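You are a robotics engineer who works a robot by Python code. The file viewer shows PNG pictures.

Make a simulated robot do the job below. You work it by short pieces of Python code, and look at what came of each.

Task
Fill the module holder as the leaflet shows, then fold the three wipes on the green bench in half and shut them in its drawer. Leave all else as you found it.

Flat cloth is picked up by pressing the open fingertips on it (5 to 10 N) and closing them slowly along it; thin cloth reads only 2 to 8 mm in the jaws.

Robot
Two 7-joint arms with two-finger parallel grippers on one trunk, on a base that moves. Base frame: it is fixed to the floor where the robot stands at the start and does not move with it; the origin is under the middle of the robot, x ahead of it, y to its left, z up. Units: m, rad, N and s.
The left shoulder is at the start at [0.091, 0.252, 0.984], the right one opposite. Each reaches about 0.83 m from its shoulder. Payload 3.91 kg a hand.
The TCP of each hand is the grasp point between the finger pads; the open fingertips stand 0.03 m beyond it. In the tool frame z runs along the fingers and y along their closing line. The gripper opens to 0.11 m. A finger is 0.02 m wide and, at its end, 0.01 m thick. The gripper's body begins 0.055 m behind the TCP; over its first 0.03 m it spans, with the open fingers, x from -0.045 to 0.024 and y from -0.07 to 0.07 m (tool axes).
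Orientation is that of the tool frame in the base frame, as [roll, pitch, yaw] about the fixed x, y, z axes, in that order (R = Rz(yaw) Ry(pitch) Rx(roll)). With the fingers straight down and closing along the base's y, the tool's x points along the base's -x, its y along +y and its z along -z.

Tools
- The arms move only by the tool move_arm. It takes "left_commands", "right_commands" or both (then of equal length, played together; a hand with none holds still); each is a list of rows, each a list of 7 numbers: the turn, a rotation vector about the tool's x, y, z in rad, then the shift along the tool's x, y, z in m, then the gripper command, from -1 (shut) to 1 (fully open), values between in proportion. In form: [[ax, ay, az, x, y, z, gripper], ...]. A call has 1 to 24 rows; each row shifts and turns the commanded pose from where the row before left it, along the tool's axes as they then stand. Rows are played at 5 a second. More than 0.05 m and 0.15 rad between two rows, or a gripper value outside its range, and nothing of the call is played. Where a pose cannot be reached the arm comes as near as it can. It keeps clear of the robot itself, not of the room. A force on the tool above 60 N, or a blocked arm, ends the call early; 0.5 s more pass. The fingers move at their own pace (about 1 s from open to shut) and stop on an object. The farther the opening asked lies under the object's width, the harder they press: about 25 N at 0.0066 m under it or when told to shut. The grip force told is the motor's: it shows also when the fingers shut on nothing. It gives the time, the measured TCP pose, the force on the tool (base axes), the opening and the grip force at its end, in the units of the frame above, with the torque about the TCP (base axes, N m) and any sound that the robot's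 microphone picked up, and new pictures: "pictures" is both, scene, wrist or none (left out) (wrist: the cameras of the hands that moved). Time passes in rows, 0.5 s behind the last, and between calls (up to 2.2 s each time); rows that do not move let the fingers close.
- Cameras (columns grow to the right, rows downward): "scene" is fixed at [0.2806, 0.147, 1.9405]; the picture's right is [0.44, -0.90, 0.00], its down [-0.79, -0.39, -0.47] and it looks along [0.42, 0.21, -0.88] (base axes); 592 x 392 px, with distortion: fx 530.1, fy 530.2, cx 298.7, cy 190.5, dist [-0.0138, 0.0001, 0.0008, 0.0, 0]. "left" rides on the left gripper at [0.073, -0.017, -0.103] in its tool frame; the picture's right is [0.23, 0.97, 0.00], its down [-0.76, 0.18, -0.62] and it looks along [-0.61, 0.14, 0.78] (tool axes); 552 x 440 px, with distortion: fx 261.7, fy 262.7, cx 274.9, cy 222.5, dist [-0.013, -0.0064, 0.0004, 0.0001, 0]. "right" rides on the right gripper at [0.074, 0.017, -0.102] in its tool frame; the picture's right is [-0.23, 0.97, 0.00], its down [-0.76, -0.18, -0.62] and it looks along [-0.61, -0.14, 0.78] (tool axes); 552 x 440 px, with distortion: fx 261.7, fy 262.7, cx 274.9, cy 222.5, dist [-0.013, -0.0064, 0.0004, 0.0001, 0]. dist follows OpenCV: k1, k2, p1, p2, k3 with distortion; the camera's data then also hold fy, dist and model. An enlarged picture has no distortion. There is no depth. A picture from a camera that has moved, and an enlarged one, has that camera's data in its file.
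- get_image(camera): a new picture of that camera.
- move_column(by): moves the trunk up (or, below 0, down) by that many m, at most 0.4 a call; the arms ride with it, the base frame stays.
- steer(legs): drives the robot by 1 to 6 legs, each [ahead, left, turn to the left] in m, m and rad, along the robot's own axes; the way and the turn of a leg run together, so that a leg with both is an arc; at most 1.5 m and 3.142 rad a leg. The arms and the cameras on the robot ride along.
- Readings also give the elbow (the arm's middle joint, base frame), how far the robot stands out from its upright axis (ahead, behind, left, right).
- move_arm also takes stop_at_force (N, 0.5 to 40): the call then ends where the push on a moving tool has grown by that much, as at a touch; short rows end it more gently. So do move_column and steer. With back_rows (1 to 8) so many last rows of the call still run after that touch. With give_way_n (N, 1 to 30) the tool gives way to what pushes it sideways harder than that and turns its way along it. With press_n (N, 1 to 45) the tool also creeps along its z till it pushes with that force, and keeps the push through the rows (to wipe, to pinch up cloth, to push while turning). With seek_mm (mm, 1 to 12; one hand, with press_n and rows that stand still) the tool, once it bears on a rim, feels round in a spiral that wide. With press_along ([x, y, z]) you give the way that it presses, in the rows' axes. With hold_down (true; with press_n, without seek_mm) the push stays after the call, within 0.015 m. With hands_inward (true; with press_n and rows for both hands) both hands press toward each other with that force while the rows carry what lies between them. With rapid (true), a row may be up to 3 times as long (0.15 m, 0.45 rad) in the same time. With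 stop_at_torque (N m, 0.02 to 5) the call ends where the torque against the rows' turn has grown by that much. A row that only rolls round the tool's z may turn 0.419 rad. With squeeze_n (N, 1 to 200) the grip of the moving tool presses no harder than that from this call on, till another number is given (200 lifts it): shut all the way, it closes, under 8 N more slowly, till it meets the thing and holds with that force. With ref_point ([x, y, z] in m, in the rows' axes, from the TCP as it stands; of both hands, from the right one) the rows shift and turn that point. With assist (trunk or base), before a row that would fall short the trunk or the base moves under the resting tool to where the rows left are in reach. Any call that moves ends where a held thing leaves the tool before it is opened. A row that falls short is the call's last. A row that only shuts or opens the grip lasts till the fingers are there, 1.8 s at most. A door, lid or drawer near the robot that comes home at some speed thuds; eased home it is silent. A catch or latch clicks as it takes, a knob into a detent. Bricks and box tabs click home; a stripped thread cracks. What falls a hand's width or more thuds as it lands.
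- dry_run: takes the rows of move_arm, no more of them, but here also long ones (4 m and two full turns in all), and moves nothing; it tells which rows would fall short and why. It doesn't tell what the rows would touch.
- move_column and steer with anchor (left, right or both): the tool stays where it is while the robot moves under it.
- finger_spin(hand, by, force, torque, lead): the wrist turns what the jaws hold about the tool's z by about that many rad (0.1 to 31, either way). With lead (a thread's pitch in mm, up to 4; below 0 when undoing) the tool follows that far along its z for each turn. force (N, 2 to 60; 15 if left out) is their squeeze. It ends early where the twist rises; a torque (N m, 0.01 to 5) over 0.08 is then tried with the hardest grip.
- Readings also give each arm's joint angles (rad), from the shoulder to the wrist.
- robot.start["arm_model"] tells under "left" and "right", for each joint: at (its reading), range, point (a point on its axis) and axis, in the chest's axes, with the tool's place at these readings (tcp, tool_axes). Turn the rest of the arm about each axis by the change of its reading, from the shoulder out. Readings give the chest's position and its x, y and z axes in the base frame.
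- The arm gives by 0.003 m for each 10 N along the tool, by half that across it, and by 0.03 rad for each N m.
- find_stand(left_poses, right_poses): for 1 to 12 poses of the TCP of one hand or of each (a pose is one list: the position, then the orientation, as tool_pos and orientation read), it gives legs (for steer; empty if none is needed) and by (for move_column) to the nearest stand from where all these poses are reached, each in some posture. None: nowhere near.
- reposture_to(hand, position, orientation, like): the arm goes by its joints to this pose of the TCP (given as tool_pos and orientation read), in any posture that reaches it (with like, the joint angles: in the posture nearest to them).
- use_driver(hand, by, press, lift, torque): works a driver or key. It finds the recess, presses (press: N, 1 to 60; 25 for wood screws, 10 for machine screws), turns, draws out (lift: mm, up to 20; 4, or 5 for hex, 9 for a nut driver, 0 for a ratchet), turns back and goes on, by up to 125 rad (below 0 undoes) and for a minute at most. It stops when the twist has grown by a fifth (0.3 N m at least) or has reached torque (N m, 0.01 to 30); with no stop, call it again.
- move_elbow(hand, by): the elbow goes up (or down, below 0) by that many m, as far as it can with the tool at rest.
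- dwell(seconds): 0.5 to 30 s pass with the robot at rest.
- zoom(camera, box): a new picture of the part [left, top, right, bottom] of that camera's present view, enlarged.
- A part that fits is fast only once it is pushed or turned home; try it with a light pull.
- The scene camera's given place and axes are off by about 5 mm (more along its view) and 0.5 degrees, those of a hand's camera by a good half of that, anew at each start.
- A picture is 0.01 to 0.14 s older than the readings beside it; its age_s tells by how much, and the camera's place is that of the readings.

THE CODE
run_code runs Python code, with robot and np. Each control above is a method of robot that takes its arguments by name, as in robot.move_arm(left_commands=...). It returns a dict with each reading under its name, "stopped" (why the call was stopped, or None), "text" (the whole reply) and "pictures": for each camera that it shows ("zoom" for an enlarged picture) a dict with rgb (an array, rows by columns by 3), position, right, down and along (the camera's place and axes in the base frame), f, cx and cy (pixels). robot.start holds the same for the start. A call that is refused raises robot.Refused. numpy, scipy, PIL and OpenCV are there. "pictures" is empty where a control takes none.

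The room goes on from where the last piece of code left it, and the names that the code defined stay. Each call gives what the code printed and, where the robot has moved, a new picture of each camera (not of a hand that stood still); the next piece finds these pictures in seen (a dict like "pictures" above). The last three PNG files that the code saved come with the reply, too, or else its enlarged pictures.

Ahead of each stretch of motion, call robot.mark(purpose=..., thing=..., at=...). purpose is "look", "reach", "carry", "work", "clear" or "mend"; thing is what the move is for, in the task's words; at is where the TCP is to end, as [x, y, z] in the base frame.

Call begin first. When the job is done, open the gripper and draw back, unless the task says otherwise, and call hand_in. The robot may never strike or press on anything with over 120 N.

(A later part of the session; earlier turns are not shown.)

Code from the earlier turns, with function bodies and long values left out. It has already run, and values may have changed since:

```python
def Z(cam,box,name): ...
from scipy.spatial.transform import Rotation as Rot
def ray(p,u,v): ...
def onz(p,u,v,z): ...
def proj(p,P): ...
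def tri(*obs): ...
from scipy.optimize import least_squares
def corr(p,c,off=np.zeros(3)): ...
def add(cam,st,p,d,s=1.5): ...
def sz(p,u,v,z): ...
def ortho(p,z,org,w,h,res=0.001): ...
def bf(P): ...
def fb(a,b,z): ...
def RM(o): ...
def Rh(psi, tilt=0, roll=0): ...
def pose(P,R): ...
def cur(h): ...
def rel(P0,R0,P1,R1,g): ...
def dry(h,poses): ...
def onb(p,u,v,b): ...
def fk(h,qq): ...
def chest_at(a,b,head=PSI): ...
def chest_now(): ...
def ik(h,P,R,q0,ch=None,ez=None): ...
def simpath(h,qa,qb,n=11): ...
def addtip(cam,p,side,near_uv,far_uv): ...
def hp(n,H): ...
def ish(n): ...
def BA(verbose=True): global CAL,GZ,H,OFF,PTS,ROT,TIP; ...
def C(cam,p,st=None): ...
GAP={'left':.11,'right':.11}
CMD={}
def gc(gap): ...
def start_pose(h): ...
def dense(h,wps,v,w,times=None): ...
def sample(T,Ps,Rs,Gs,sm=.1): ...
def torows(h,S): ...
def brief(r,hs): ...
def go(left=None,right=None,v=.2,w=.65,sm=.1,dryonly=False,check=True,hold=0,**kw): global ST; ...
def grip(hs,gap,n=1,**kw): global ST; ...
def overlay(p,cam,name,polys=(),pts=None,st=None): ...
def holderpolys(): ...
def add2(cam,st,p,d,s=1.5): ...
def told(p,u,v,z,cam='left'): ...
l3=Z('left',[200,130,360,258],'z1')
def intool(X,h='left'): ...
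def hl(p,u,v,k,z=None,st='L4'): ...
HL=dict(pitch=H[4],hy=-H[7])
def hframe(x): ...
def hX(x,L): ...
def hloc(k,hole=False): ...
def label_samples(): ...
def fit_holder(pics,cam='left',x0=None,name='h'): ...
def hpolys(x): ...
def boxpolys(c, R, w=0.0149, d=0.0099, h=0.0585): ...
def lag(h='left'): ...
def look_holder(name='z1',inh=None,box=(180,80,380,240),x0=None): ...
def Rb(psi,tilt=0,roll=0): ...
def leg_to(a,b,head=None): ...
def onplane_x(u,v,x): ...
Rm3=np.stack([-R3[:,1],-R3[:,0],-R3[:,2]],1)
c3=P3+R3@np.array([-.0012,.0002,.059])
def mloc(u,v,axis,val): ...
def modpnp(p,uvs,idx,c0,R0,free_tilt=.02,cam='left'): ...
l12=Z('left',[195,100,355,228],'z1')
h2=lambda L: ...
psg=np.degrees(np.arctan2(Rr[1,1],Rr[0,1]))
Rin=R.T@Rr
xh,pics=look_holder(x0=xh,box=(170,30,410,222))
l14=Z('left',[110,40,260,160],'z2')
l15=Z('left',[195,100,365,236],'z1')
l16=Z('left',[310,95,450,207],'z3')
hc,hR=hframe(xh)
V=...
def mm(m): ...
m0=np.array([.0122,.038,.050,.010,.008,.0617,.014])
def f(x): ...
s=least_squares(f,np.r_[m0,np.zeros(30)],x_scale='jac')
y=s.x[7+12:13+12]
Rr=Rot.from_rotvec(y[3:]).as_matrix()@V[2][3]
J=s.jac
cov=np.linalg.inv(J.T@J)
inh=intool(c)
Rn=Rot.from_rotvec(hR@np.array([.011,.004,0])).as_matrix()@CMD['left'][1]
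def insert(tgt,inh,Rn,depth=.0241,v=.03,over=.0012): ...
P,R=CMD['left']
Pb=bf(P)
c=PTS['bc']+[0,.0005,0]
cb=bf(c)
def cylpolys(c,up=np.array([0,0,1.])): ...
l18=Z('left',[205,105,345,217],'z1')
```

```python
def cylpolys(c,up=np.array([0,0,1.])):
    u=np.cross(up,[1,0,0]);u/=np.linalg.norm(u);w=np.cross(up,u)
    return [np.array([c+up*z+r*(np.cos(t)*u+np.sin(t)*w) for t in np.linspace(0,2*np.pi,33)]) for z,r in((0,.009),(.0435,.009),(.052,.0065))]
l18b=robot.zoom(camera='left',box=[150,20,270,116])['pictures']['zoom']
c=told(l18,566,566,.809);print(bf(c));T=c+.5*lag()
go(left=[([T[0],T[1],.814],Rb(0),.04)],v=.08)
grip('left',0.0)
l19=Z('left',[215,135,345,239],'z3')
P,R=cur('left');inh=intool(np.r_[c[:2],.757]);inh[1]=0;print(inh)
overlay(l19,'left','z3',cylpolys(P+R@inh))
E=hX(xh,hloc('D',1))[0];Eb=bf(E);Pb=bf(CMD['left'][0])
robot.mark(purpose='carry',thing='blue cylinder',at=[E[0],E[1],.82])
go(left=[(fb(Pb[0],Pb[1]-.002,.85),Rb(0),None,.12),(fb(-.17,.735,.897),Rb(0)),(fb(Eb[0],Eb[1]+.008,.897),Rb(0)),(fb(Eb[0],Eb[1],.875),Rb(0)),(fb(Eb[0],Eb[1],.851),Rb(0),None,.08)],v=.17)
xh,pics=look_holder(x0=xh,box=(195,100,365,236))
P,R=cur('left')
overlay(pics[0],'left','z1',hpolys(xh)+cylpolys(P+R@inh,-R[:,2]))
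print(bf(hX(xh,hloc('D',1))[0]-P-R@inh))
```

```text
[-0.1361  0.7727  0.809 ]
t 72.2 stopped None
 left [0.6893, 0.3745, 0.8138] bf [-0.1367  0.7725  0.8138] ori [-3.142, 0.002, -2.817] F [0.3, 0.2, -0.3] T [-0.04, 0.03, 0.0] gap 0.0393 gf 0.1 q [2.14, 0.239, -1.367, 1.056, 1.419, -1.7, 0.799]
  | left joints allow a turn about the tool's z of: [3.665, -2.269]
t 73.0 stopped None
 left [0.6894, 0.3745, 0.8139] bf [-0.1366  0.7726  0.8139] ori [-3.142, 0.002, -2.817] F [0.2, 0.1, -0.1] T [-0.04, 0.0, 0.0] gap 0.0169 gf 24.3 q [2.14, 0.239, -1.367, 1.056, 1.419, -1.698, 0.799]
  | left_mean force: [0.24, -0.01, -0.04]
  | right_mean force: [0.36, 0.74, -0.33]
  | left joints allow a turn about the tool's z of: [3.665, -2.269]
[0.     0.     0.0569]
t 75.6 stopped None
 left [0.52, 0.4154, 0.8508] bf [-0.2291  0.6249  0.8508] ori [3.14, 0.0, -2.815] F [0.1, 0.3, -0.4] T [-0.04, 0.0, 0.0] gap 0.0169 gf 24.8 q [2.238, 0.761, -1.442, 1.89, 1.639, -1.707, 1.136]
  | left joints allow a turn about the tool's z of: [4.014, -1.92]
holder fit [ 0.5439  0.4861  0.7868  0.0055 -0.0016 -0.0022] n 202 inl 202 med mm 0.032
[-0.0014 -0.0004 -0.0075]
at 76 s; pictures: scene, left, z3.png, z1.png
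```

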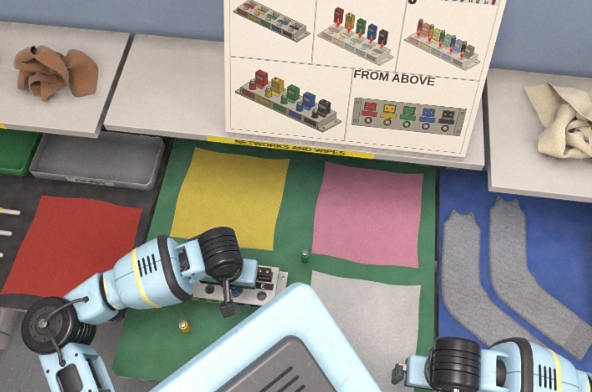

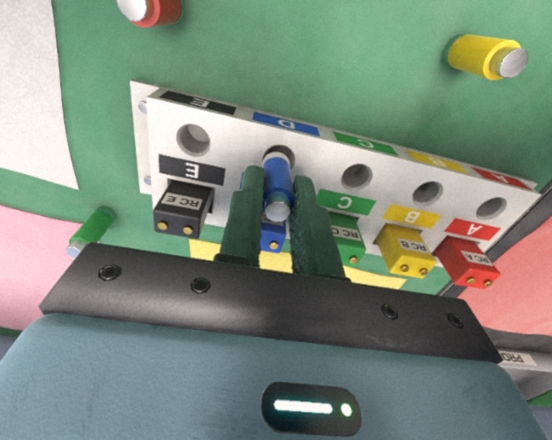

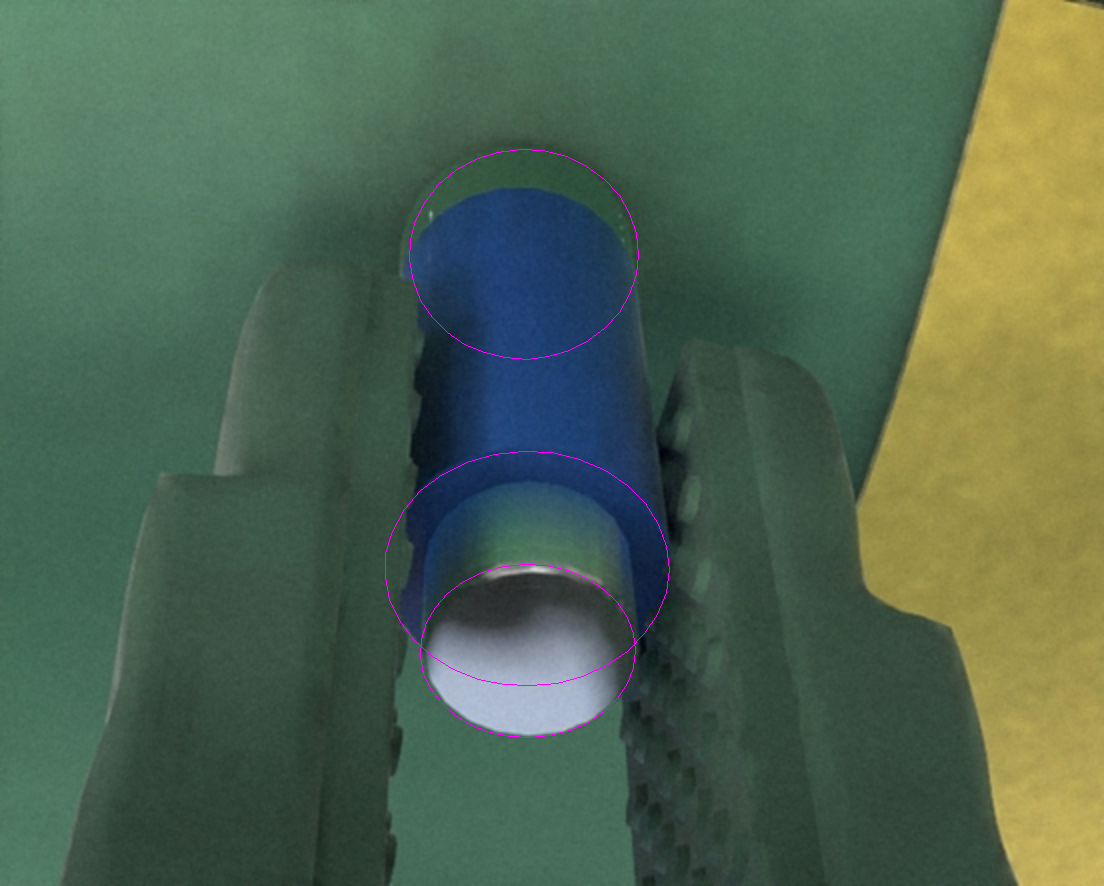

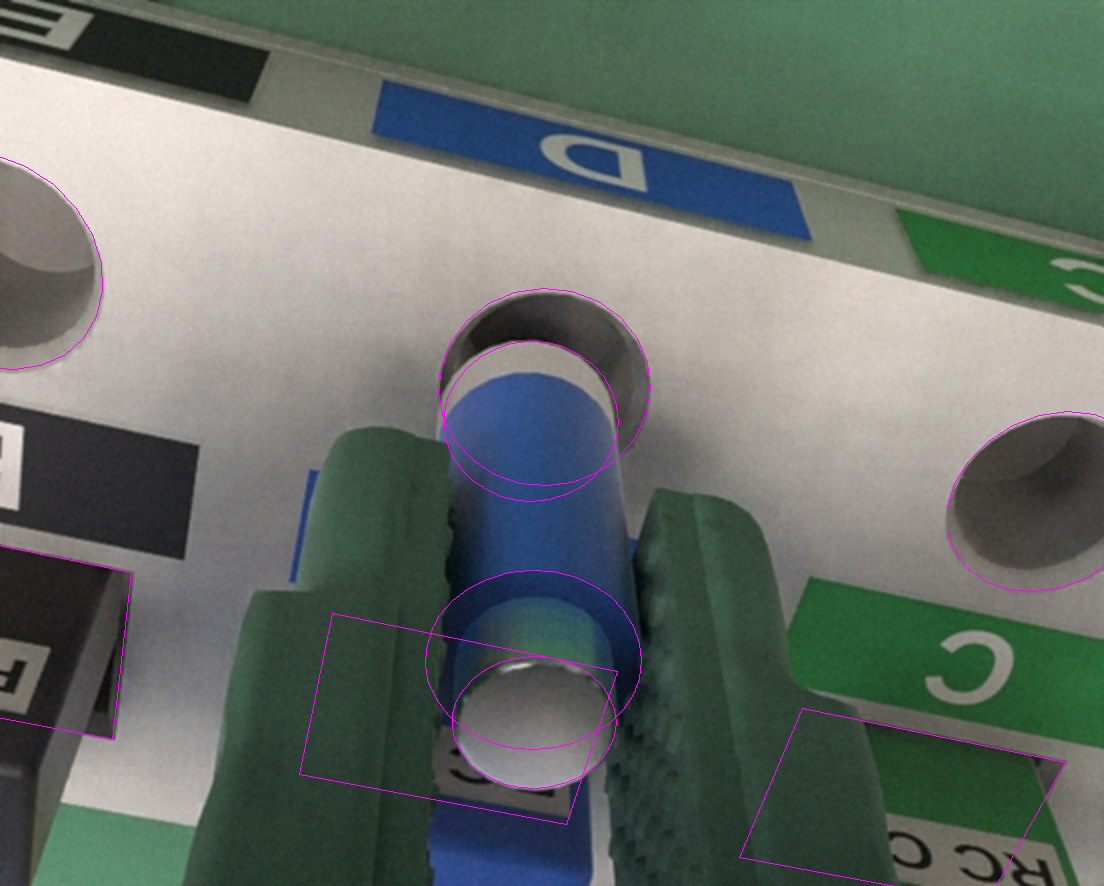

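```python
HL['hy']=-.0452
inh=np.array([0,-.0004,.0569])
dep=insert(hX(xh,hloc('D',1))[0],inh,CMD['left'][1])
l20=Z('left',[215,135,345,239],'z3');P,R=cur('left');overlay(l20,'left','z3',cylpolys(P+R@inh,-R[:,2]))
```

```text
t 77.7 stopped None
 left [0.5191, 0.4171, 0.8195] bf [-0.231   0.6246  0.8195] ori [-3.142, 0.002, -2.817] F [0.1, 0.2, 2.5] T [-0.02, 0.02, -0.01] gap 0.0169 gf 25.0 q [2.18, 0.773, -1.463, 1.904, 1.58, -1.66, 1.131]
  | left joints allow a turn about the tool's z of: [4.014, -1.745]
left over (a,b,depth) [ 0.     -0.0001  0.0238]
at 78 s; pictures: scene, left, z3.png
```

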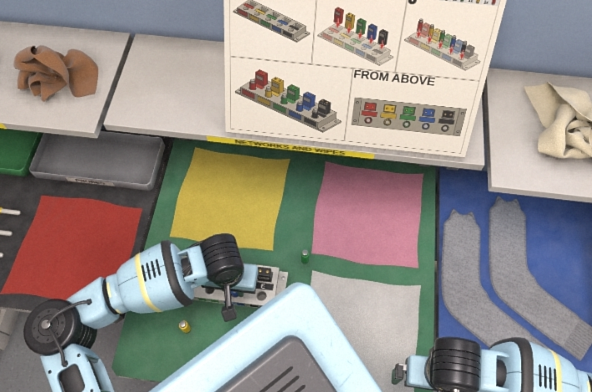

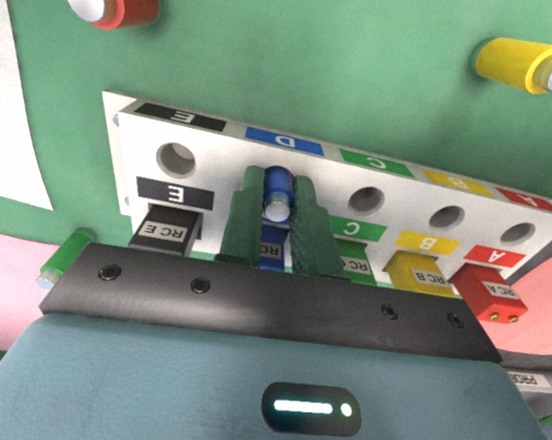

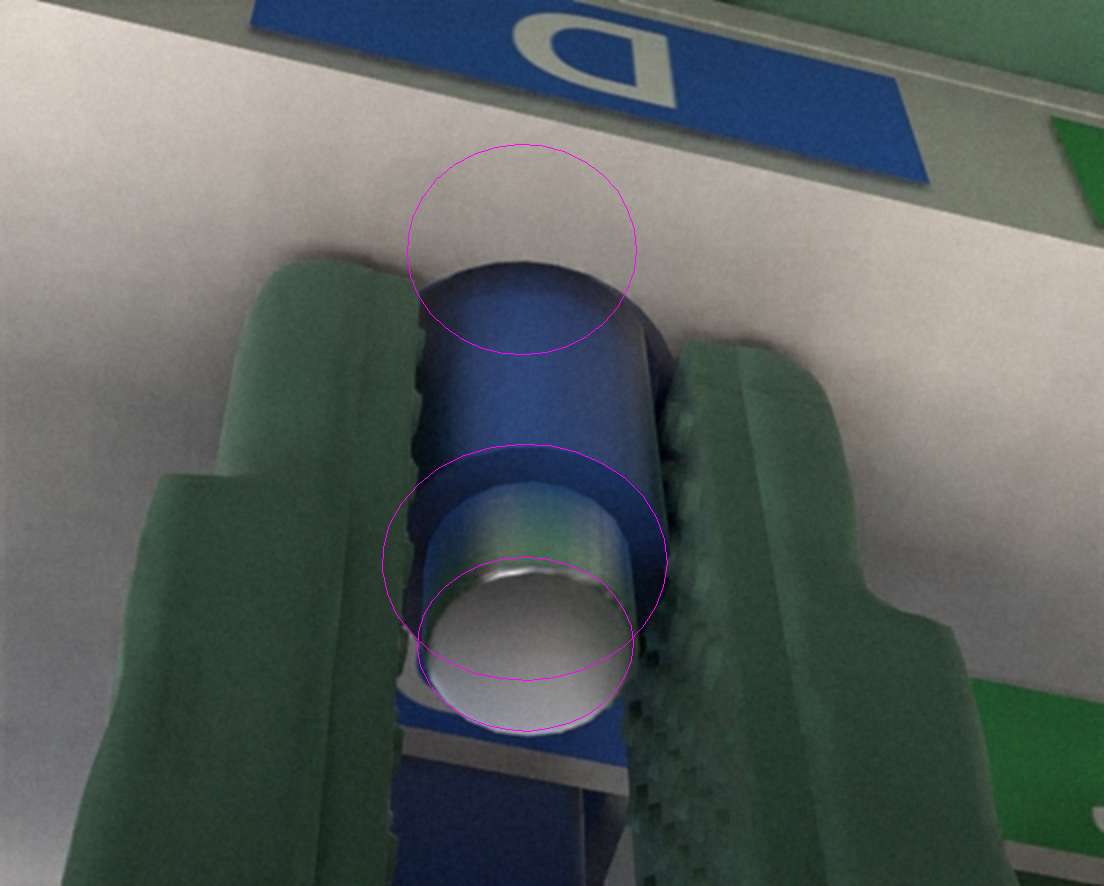

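```python
def to_cyl(name,c,via=(),psi=0,zc=.866):
    P,R=CMD['left'];Pb=bf(P);cb=bf(c)
    robot.mark(purpose='reach',thing=name,at=[float(c[0]),float(c[1]),.814])
    go(left=[(fb(Pb[0],Pb[1],zc),R,GAP['left'],.12)]+list(via)+[(fb(cb[0],cb[1],zc),Rb(psi),.04),(fb(cb[0],cb[1],.85),Rb(psi),.04,.08)],v=.19)
    p=Z('left',[205,105,345,217],'z1');overlay(p,'left','z1',cylpolys(np.r_[c[:2],.757]));return p
robot.mark(purpose='clear',thing='blue cylinder',at=[.519,.417,.866])
grip('left',.032)
cc=PTS['gc'].copy()
lp=to_cyl('green cylinder',cc,zc=.87)
```

```text
t 78.3 stopped None
 left [0.5192, 0.4171, 0.8182] bf [-0.231   0.6246  0.8182] ori [-3.142, 0.002, -2.817] F [-0.2, 0.1, -0.2] T [-0.02, -0.03, -0.01] gap 0.0319 gf 0.0 q [2.178, 0.773, -1.464, 1.906, 1.578, -1.658, 1.131]
  | left_mean force: [0.0, 0.07, 0.74]
  | right_mean force: [0.43, 0.58, -0.05]
  | left joints allow a turn about the tool's z of: [4.014, -1.745]
t 80.7 stopped None
 left [0.6639, 0.3156, 0.8498] bf [-0.0889  0.7297  0.8498] ori [3.138, -0.002, -2.815] F [0.0, 0.2, -0.1] T [-0.03, 0.0, 0.0] gap 0.0398 gf 0.0 q [2.25, 0.22, -1.468, 1.215, 1.571, -1.693, 0.998]
  | left joints allow a turn about the tool's z of: [3.84, -1.92]
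at 81 s; pictures: scene, left, z1.png
```

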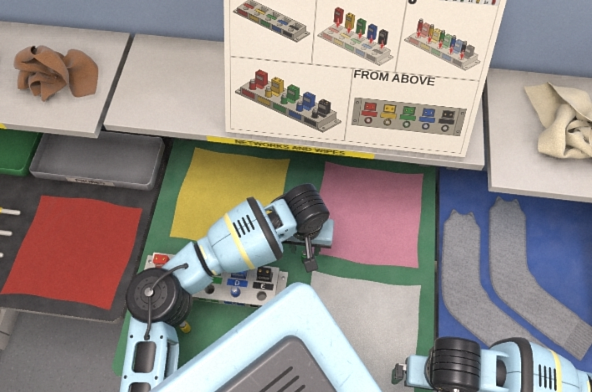

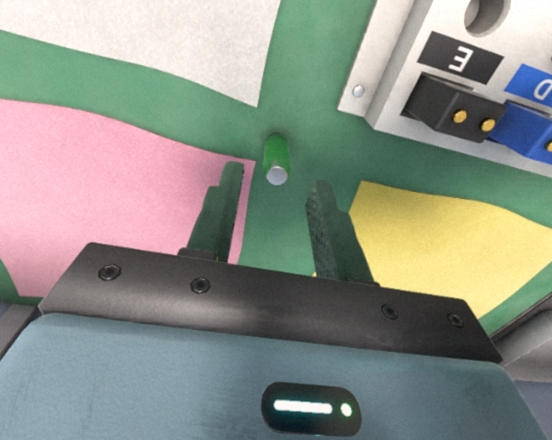

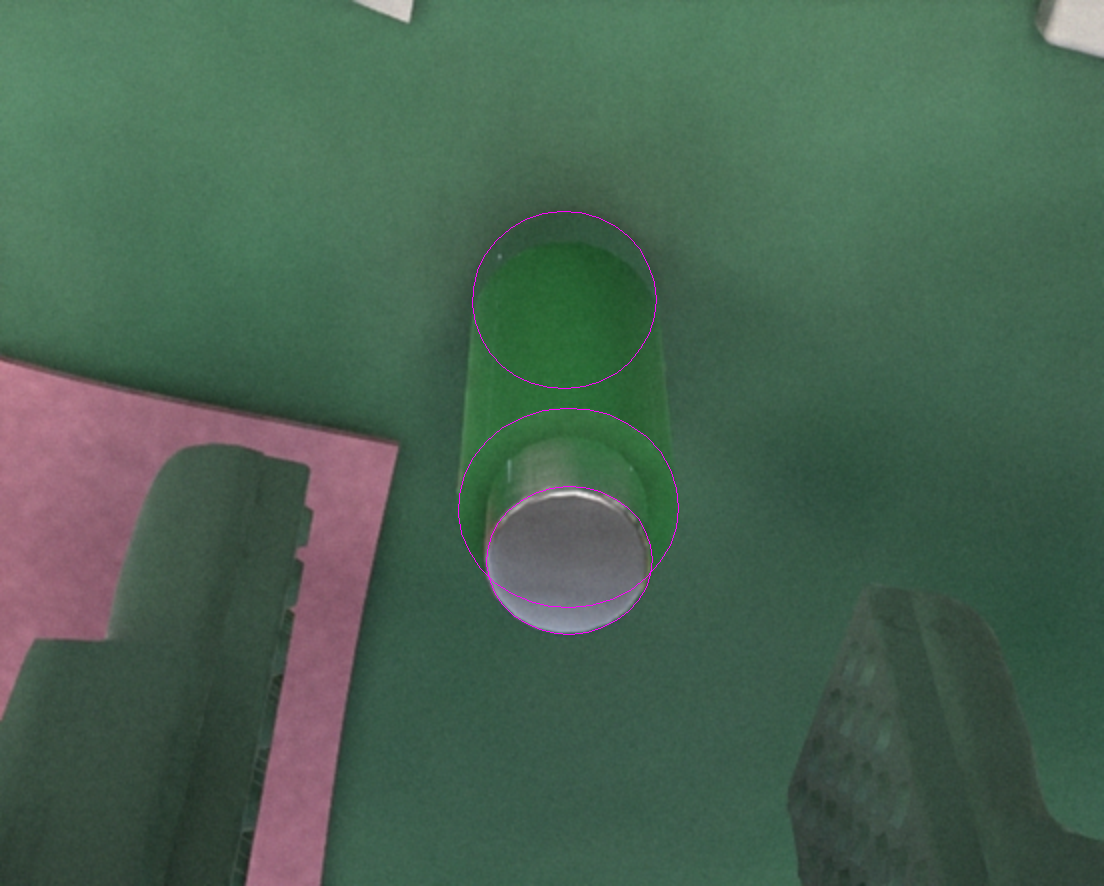

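```python
def grab_cyl(name,c,k,zc,psi=0):
    global xh,inh
    T=c+.5*lag()
    go(left=[([T[0],T[1],.814],Rb(psi),.04)],v=.08)
    grip('left',0.0)
    P,R=cur('left');inh=intool(np.r_[c[:2],.757]);inh[1]=-.0003;print(inh)
    E=hX(xh,hloc(k,1))[0];Eb=bf(E);Pb=bf(CMD['left'][0])
    robot.mark(purpose='carry',thing=name,at=[float(E[0]),float(E[1]),.82])
    go(left=[(fb(Pb[0],Pb[1],zc),Rb(psi),None,.13),(fb(Eb[0],Eb[1],zc),Rb(0)),(fb(Eb[0],Eb[1],.851),Rb(0),None,.09)],v=.18)
    xh,pics=look_holder(x0=xh,box=(195,100,365,236))
    P,R=cur('left')
    overlay(pics[0],'left','z1',hpolys(xh)+cylpolys(P+R@inh,-R[:,2]))
    print(bf(hX(xh,hloc(k,1))[0]-P-R@inh))
c=told(lp,568,561,.809)
grab_cyl('green cylinder',c,'C',.897)
```

```text
t 81.9 stopped None
 left [0.6633, 0.3144, 0.814] bf [-0.0879  0.7288  0.814 ] ori [3.14, -0.002, -2.815] F [0.2, 0.3, 0.2] T [-0.04, 0.03, 0.0] gap 0.0398 gf 0.0 q [2.208, 0.23, -1.51, 1.236, 1.552, -1.63, 1.007]
  | left joints allow a turn about the tool's z of: [4.014, -1.92]
t 82.7 stopped None
 left [0.6632, 0.3146, 0.814] bf [-0.0881  0.7287  0.814 ] ori [3.14, -0.002, -2.815] F [0.3, 0.3, 0.0] T [0.01, 0.05, 0.0] gap 0.0169 gf 25.4 q [2.208, 0.23, -1.51, 1.236, 1.55, -1.63, 1.007]
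  | left_mean force: [0.14, 0.27, 0.13]
  | right_mean force: [0.47, 0.36, -0.2]
  | left joints allow a turn about the tool's z of: [4.014, -1.92]
[-0.0004 -0.0003  0.057 ]
t 86.0 stopped None
 left [0.5008, 0.4716, 0.8508] bf [-0.2885  0.6245  0.8508] ori [3.14, -0.004, -2.815] F [0.1, 0.1, -0.9] T [-0.01, 0.01, 0.0] gap 0.0169 gf 24.9 q [2.224, 0.908, -1.422, 1.904, 1.634, -1.721, 1.004]
  | left joints allow a turn about the tool's z of: [4.014, -1.92]
holder fit [ 0.5438  0.4857  0.7864  0.0052 -0.0008 -0.0023] n 211 inl 211 med mm 0.025
[-0.     -0.0001 -0.0075]
at 86 s; pictures: scene, left, z1.png
```

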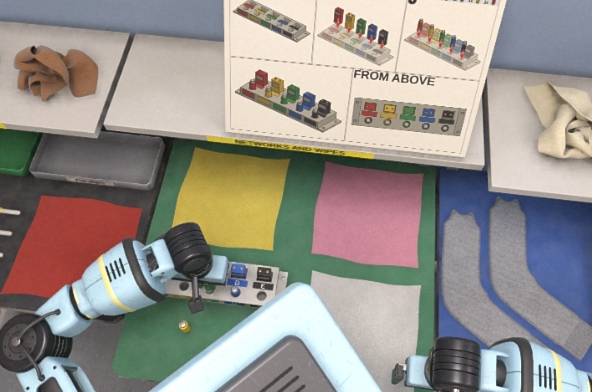

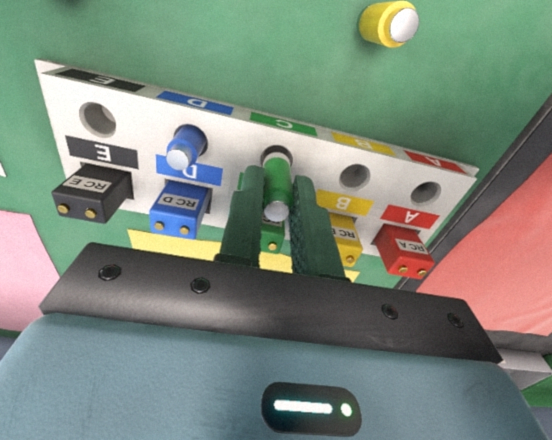

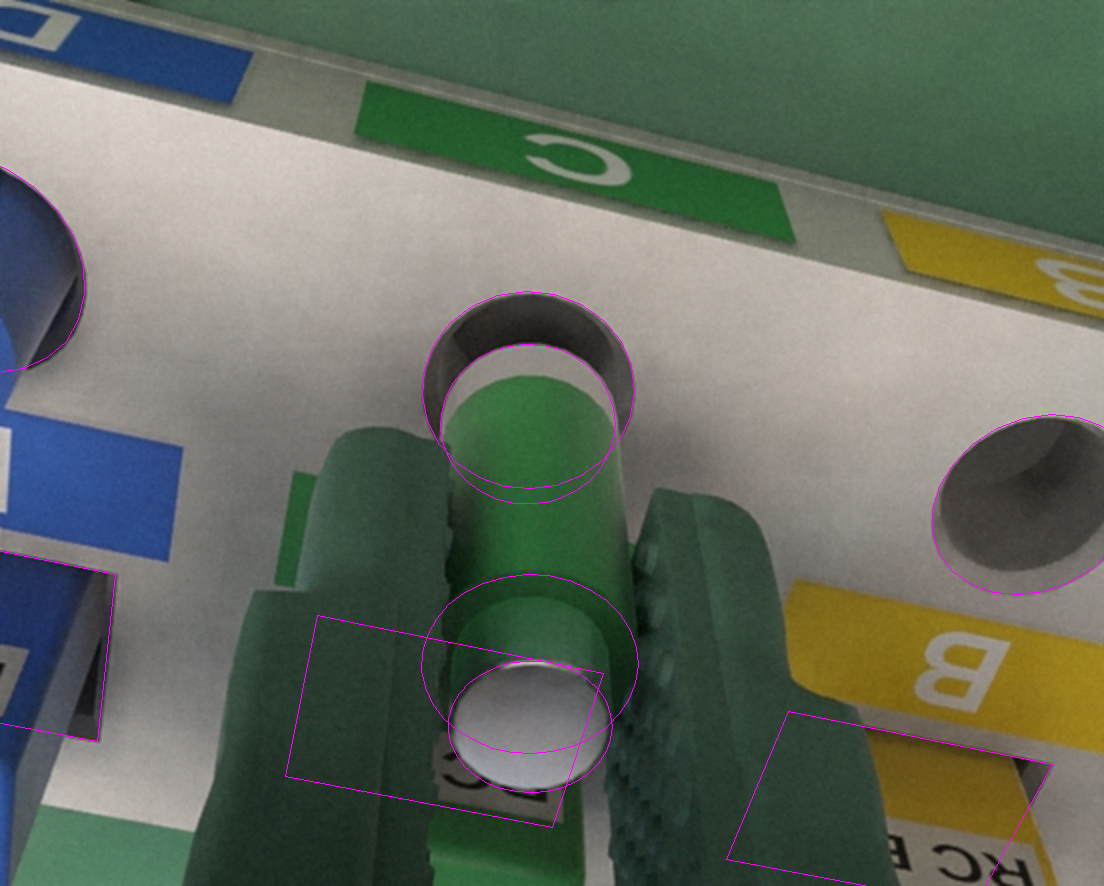

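```python
def seat(name,k):
    dep=insert(hX(xh,hloc(k,1))[0],inh,CMD['left'][1])
    if dep<.0225 or 'left' not in CMD: raise RuntimeError('not seated')
    P=cur('left')[0];robot.mark(purpose='clear',thing=name,at=[float(P[0]),float(P[1]),.866])
    grip('left',.032)
seat('green cylinder','C')
lp=to_cyl('yellow cylinder',PTS['yc']+[-.0005,-.001,0],zc=.862)
```

```text
t 87.9 stopped None
 left [0.5007, 0.4712, 0.8199] bf [-0.2882  0.6242  0.8199] ori [3.14, -0.002, -2.815] F [-0.5, 0.5, 5.1] T [0.01, 0.02, 0.0] gap 0.0169 gf 24.5 q [2.164, 0.913, -1.442, 1.916, 1.58, -1.67, 1.002]
  | left joints allow a turn about the tool's z of: [4.014, -1.92]
left over (a,b,depth) [-0.0004  0.      0.0234]
t 88.9 stopped None
 left [0.5007, 0.4713, 0.8198] bf [-0.2883  0.6243  0.8198] ori [-3.141, -0.003, -2.815] F [0.0, 0.1, -0.1] T [-0.01, -0.01, 0.0] gap 0.0319 gf 0.0 q [2.164, 0.915, -1.442, 1.916, 1.58, -1.672, 1.002]
  | left_mean force: [0.16, 0.24, 0.0]
  | right_mean force: [0.21, 0.39, -0.59]
  | left joints allow a turn about the tool's z of: [4.014, -1.92]
t 90.9 stopped None
 left [0.4061, 0.4781, 0.8501] bf [-0.3247  0.5367  0.8501] ori [-3.14, -0.003, -2.815] F [0.3, -0.1, 0.3] T [0.02, 0.04, 0.0] gap 0.0409 gf 0.1 q [2.208, 1.162, -1.386, 2.229, 1.689, -1.717, 1.077]
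  | left joints allow a turn about the tool's z of: [4.014, -1.92]
at 91 s; pictures: scene, left, z1.png
```

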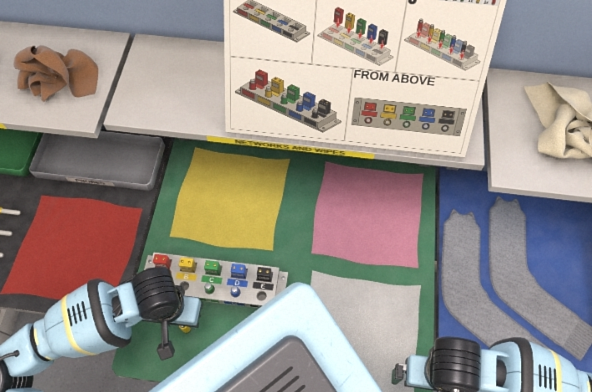

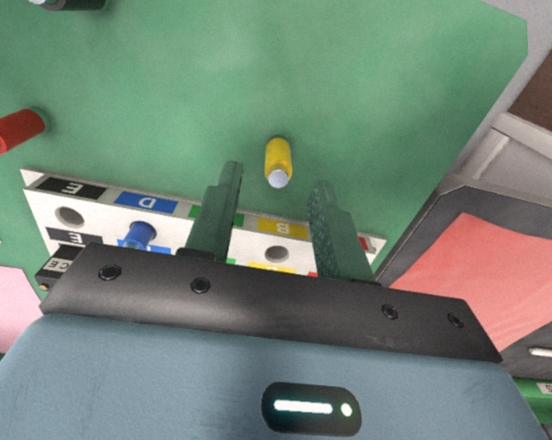

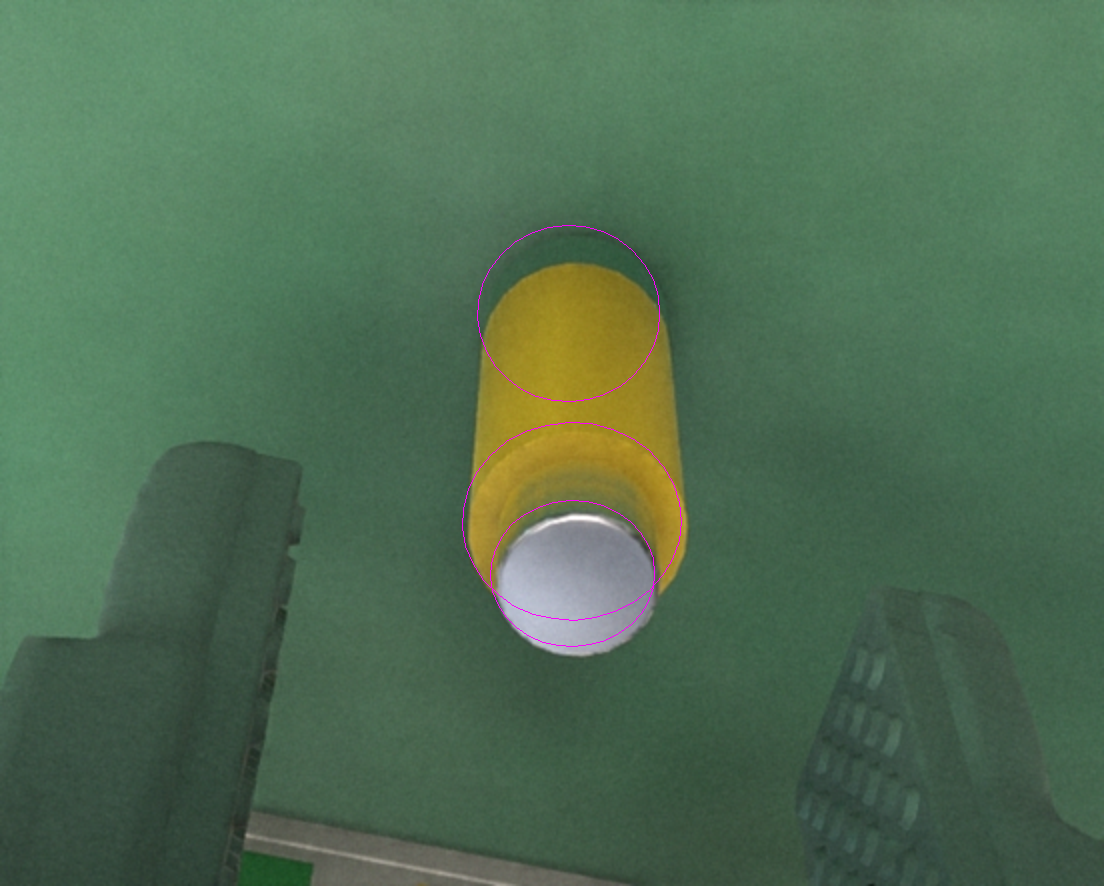

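```python
grab_cyl('yellow cylinder',told(lp,577.5,584,.809),'B',.862)
```

```text
t 92.3 stopped None
 left [0.4072, 0.4793, 0.8133] bf [-0.3255  0.5381  0.8133] ori [-3.138, -0.005, -2.815] F [-0.1, 0.2, 0.0] T [-0.02, -0.02, -0.01] gap 0.0409 gf 0.0 q [2.128, 1.173, -1.421, 2.238, 1.599, -1.649, 1.065]
  | left joints allow a turn about the tool's z of: [4.014, -1.92]
t 93.1 stopped None
 left [0.4069, 0.4792, 0.8132] bf [-0.3255  0.5378  0.8132] ori [-3.14, 0.004, -2.815] F [-0.1, 0.3, -0.2] T [-0.02, 0.0, 0.0] gap 0.0168 gf 24.5 q [2.126, 1.176, -1.421, 2.244, 1.592, -1.646, 1.068]
  | left_mean force: [0.01, 0.16, -0.12]
  | right_mean force: [0.27, 0.32, -0.59]
  | left joints allow a turn about the tool's z of: [4.014, -1.92]
[ 0.0003 -0.0003  0.0562]
t 94.8 stopped None
 left [0.4826, 0.5267, 0.8508] bf [-0.3465  0.6247  0.8508] ori [3.142, 0.004, -2.815] F [0.1, 0.0, -0.7] T [-0.01, 0.01, -0.01] gap 0.0168 gf 24.8 q [2.213, 1.037, -1.401, 1.888, 1.623, -1.731, 0.857]
  | left joints allow a turn about the tool's z of: [3.84, -2.094]
holder fit [ 0.5439  0.4853  0.7864  0.0044 -0.001  -0.0028] n 184 inl 184 med mm 0.027
[ 0.0002  0.     -0.0081]
at 95 s; pictures: scene, left, z1.png
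```

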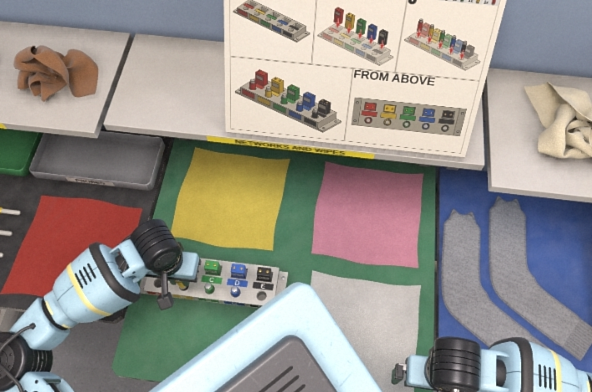

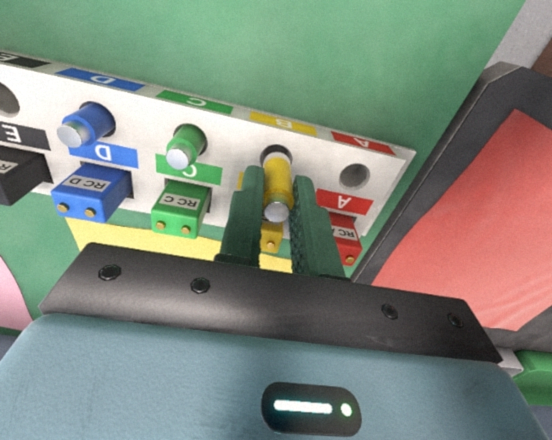

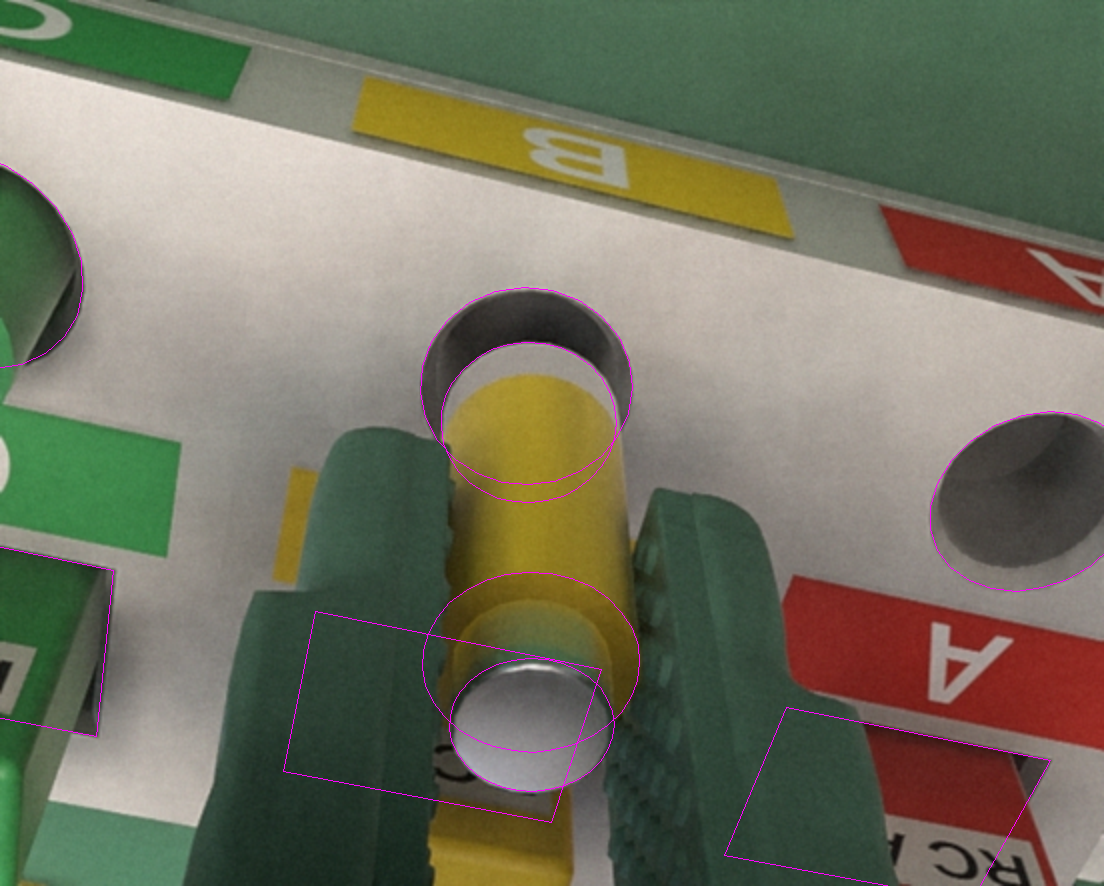

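```python
seat('yellow cylinder','B')
lp=to_cyl('red cylinder',PTS['rc'].copy(),zc=.862)
```

```text
t 96.6 stopped None
 left [0.4827, 0.5267, 0.819] bf [-0.3465  0.6248  0.819 ] ori [3.142, 0.004, -2.815] F [-0.4, 0.8, 2.2] T [0.0, 0.06, -0.02] gap 0.0168 gf 24.8 q [2.149, 1.045, -1.419, 1.901, 1.573, -1.672, 0.855]
  | left joints allow a turn about the tool's z of: [3.84, -2.094]
left over (a,b,depth) [ 0.0002 -0.0001  0.0237]
t 97.2 stopped None
 left [0.483, 0.5266, 0.8179] bf [-0.3463  0.625   0.8179] ori [-3.141, -0.003, -2.815] F [0.6, 0.2, 1.4] T [0.04, 0.05, -0.02] gap 0.0318 gf 0.0 q [2.149, 1.04, -1.419, 1.894, 1.576, -1.677, 0.852]
  | left_mean force: [0.17, 0.4, 1.14]
  | right_mean force: [0.14, 0.4, -0.33]
  | left joints allow a turn about the tool's z of: [3.84, -2.094]
t 99.8 stopped None
 left [0.4825, 0.3177, 0.8505] bf [-0.1484  0.5583  0.8505] ori [-3.138, 0.003, -2.82] F [0.4, 0.0, -0.1] T [0.01, 0.05, 0.0] gap 0.0396 gf 0.0 q [2.22, 0.604, -1.408, 2.072, 1.658, -1.71, 1.473]
  | left joints allow a turn about the tool's z of: [4.363, -1.571]
at 100 s; pictures: scene, left, z1.png
```

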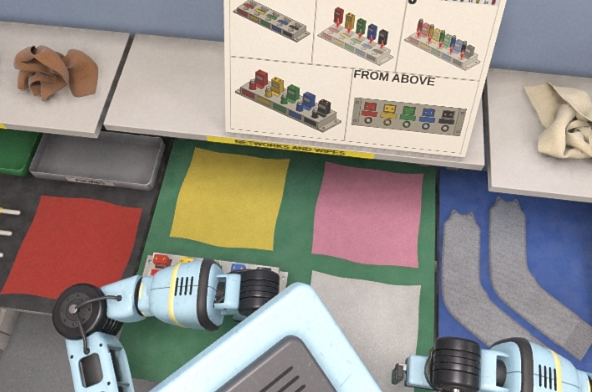

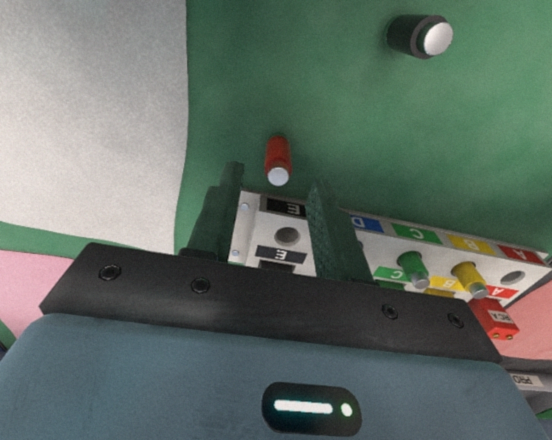

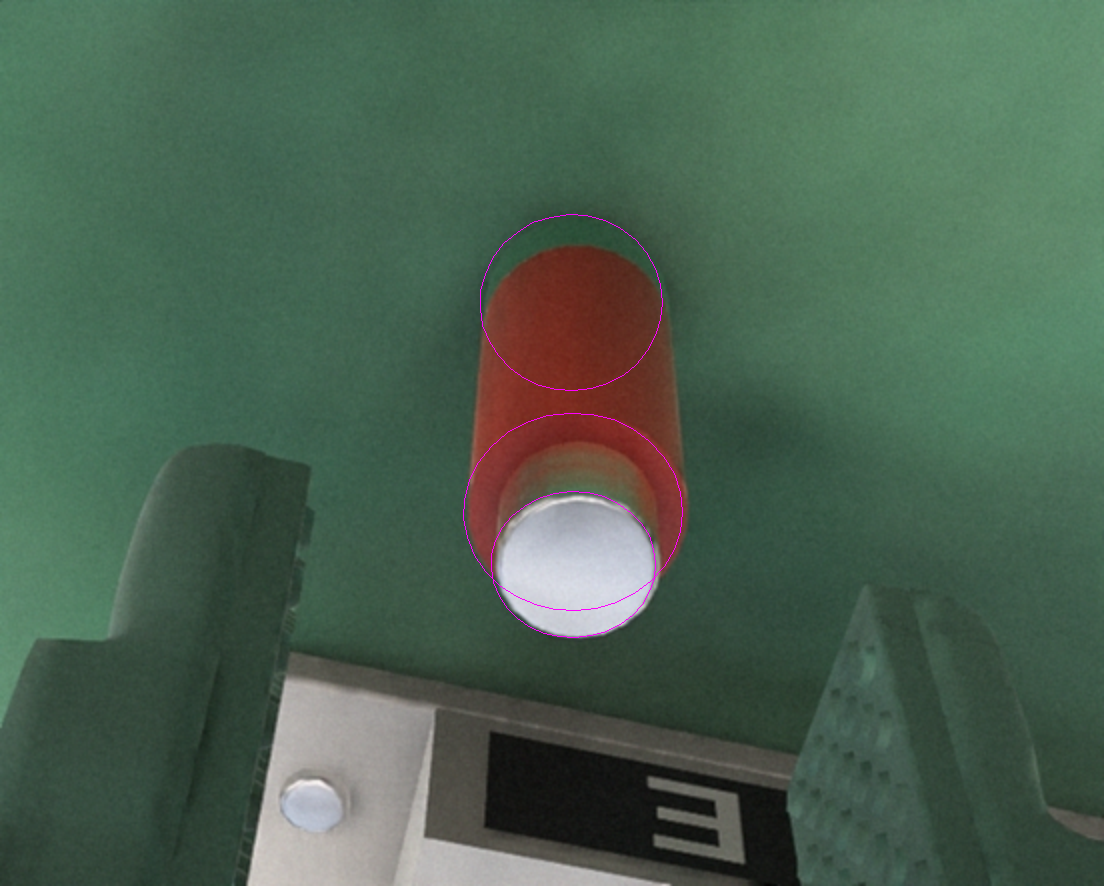

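```python
grab_cyl('red cylinder',told(lp,578,566,.809),'A',.886)
```

```text
t 101.2 stopped None
 left [0.4821, 0.3182, 0.8139] bf [-0.149   0.5581  0.8139] ori [-3.137, 0.003, -2.82] F [-0.1, -0.1, 0.1] T [0.02, -0.01, 0.0] gap 0.0396 gf 0.0 q [2.178, 0.614, -1.471, 2.087, 1.585, -1.649, 1.47]
  | left joints allow a turn about the tool's z of: [4.363, -1.396]
t 102.0 stopped None
 left [0.4822, 0.3179, 0.8139] bf [-0.1486  0.5581  0.8139] ori [3.138, 0.002, -2.82] F [-0.2, 0.0, 0.1] T [0.0, 0.0, 0.0] gap 0.0168 gf 25.1 q [2.18, 0.609, -1.473, 2.086, 1.587, -1.656, 1.471]
  | left_mean force: [-0.02, 0.0, 0.1]
  | right_mean force: [0.41, 0.48, 0.04]
  | left joints allow a turn about the tool's z of: [4.363, -1.396]
[-0.0002 -0.0003  0.0569]
t 105.2 stopped None
 left [0.4649, 0.581, 0.8508] bf [-0.4037  0.6251  0.8508] ori [-3.14, 0.002, -2.821] F [0.2, 0.1, -0.8] T [-0.01, 0.01, 0.01] gap 0.0168 gf 24.5 q [2.178, 1.141, -1.367, 1.834, 1.604, -1.742, 0.691]
  | left joints allow a turn about the tool's z of: [3.665, -2.269]
holder fit [ 0.5439  0.4848  0.7861  0.0044  0.0004 -0.0015] n 129 inl 128 med mm 0.031
[-0.0004 -0.0008 -0.0073]
at 105 s; pictures: scene, left, z1.png
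```

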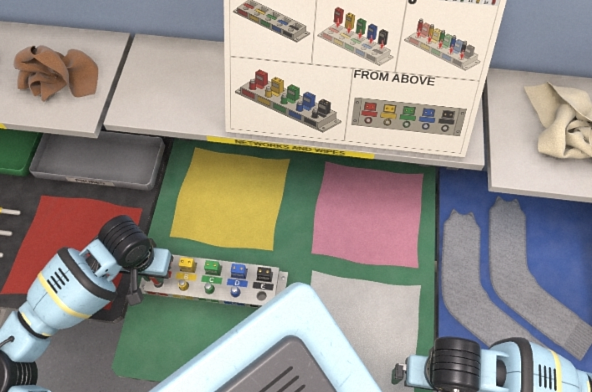

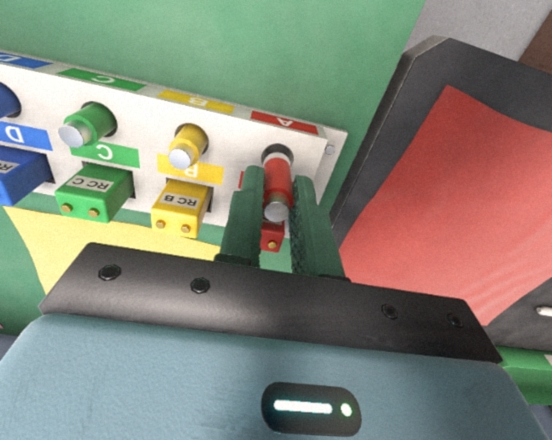

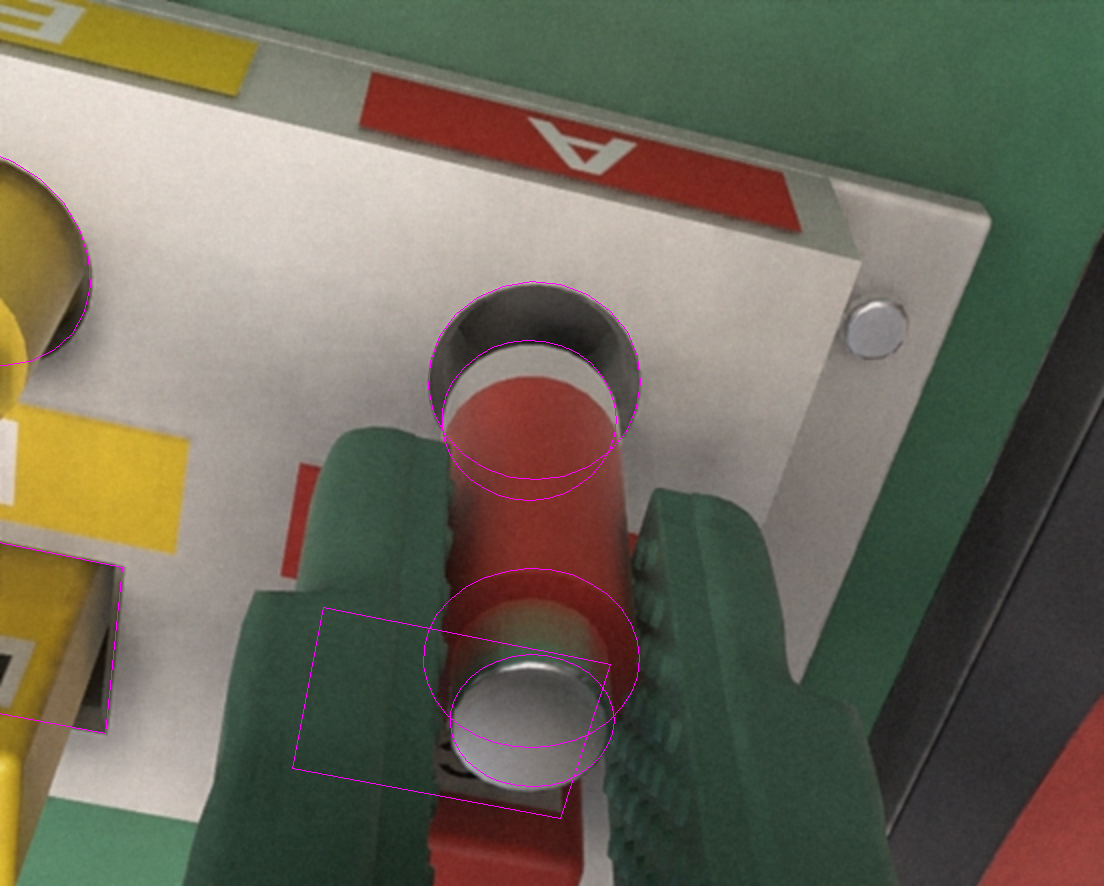

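```python
inh[0]-=.0004
seat('red cylinder','A')
lp=to_cyl('black cylinder',PTS['kc']+[-.0003,-.0003,0],zc=.862)
```

```text
t 107.0 stopped None
 left [0.4637, 0.581, 0.8196] bf [-0.404   0.624   0.8196] ori [-3.138, 0.003, -2.821] F [0.3, 0.3, 1.4] T [0.03, 0.01, 0.0] gap 0.0168 gf 24.8 q [2.114, 1.154, -1.382, 1.85, 1.564, -1.676, 0.688]
  | left joints allow a turn about the tool's z of: [3.665, -2.269]
left over (a,b,depth) [-0.0001 -0.0001  0.0238]
t 107.7 stopped None
 left [0.4634, 0.5809, 0.8186] bf [-0.404   0.6236  0.8186] ori [-3.138, 0.003, -2.821] F [0.4, -0.1, 0.0] T [0.02, 0.05, 0.0] gap 0.0318 gf 0.0 q [2.114, 1.155, -1.382, 1.852, 1.562, -1.674, 0.689]
  | left_mean force: [0.35, 0.08, 0.62]
  | right_mean force: [0.3, 0.63, -0.26]
  | left joints allow a turn about the tool's z of: [3.665, -2.269]
t 110.3 stopped None
 left [0.3847, 0.3407, 0.8497] bf [-0.2012  0.4729  0.8497] ori [3.14, 0.002, -2.817] F [0.3, -0.2, -0.1] T [0.02, 0.03, 0.0] gap 0.0407 gf 0.0 q [2.222, 0.815, -1.374, 2.423, 1.733, -1.702, 1.618]
  | left joints allow a turn about the tool's z of: [4.538, -1.396]
at 110 s; pictures: scene, left, z1.png
```

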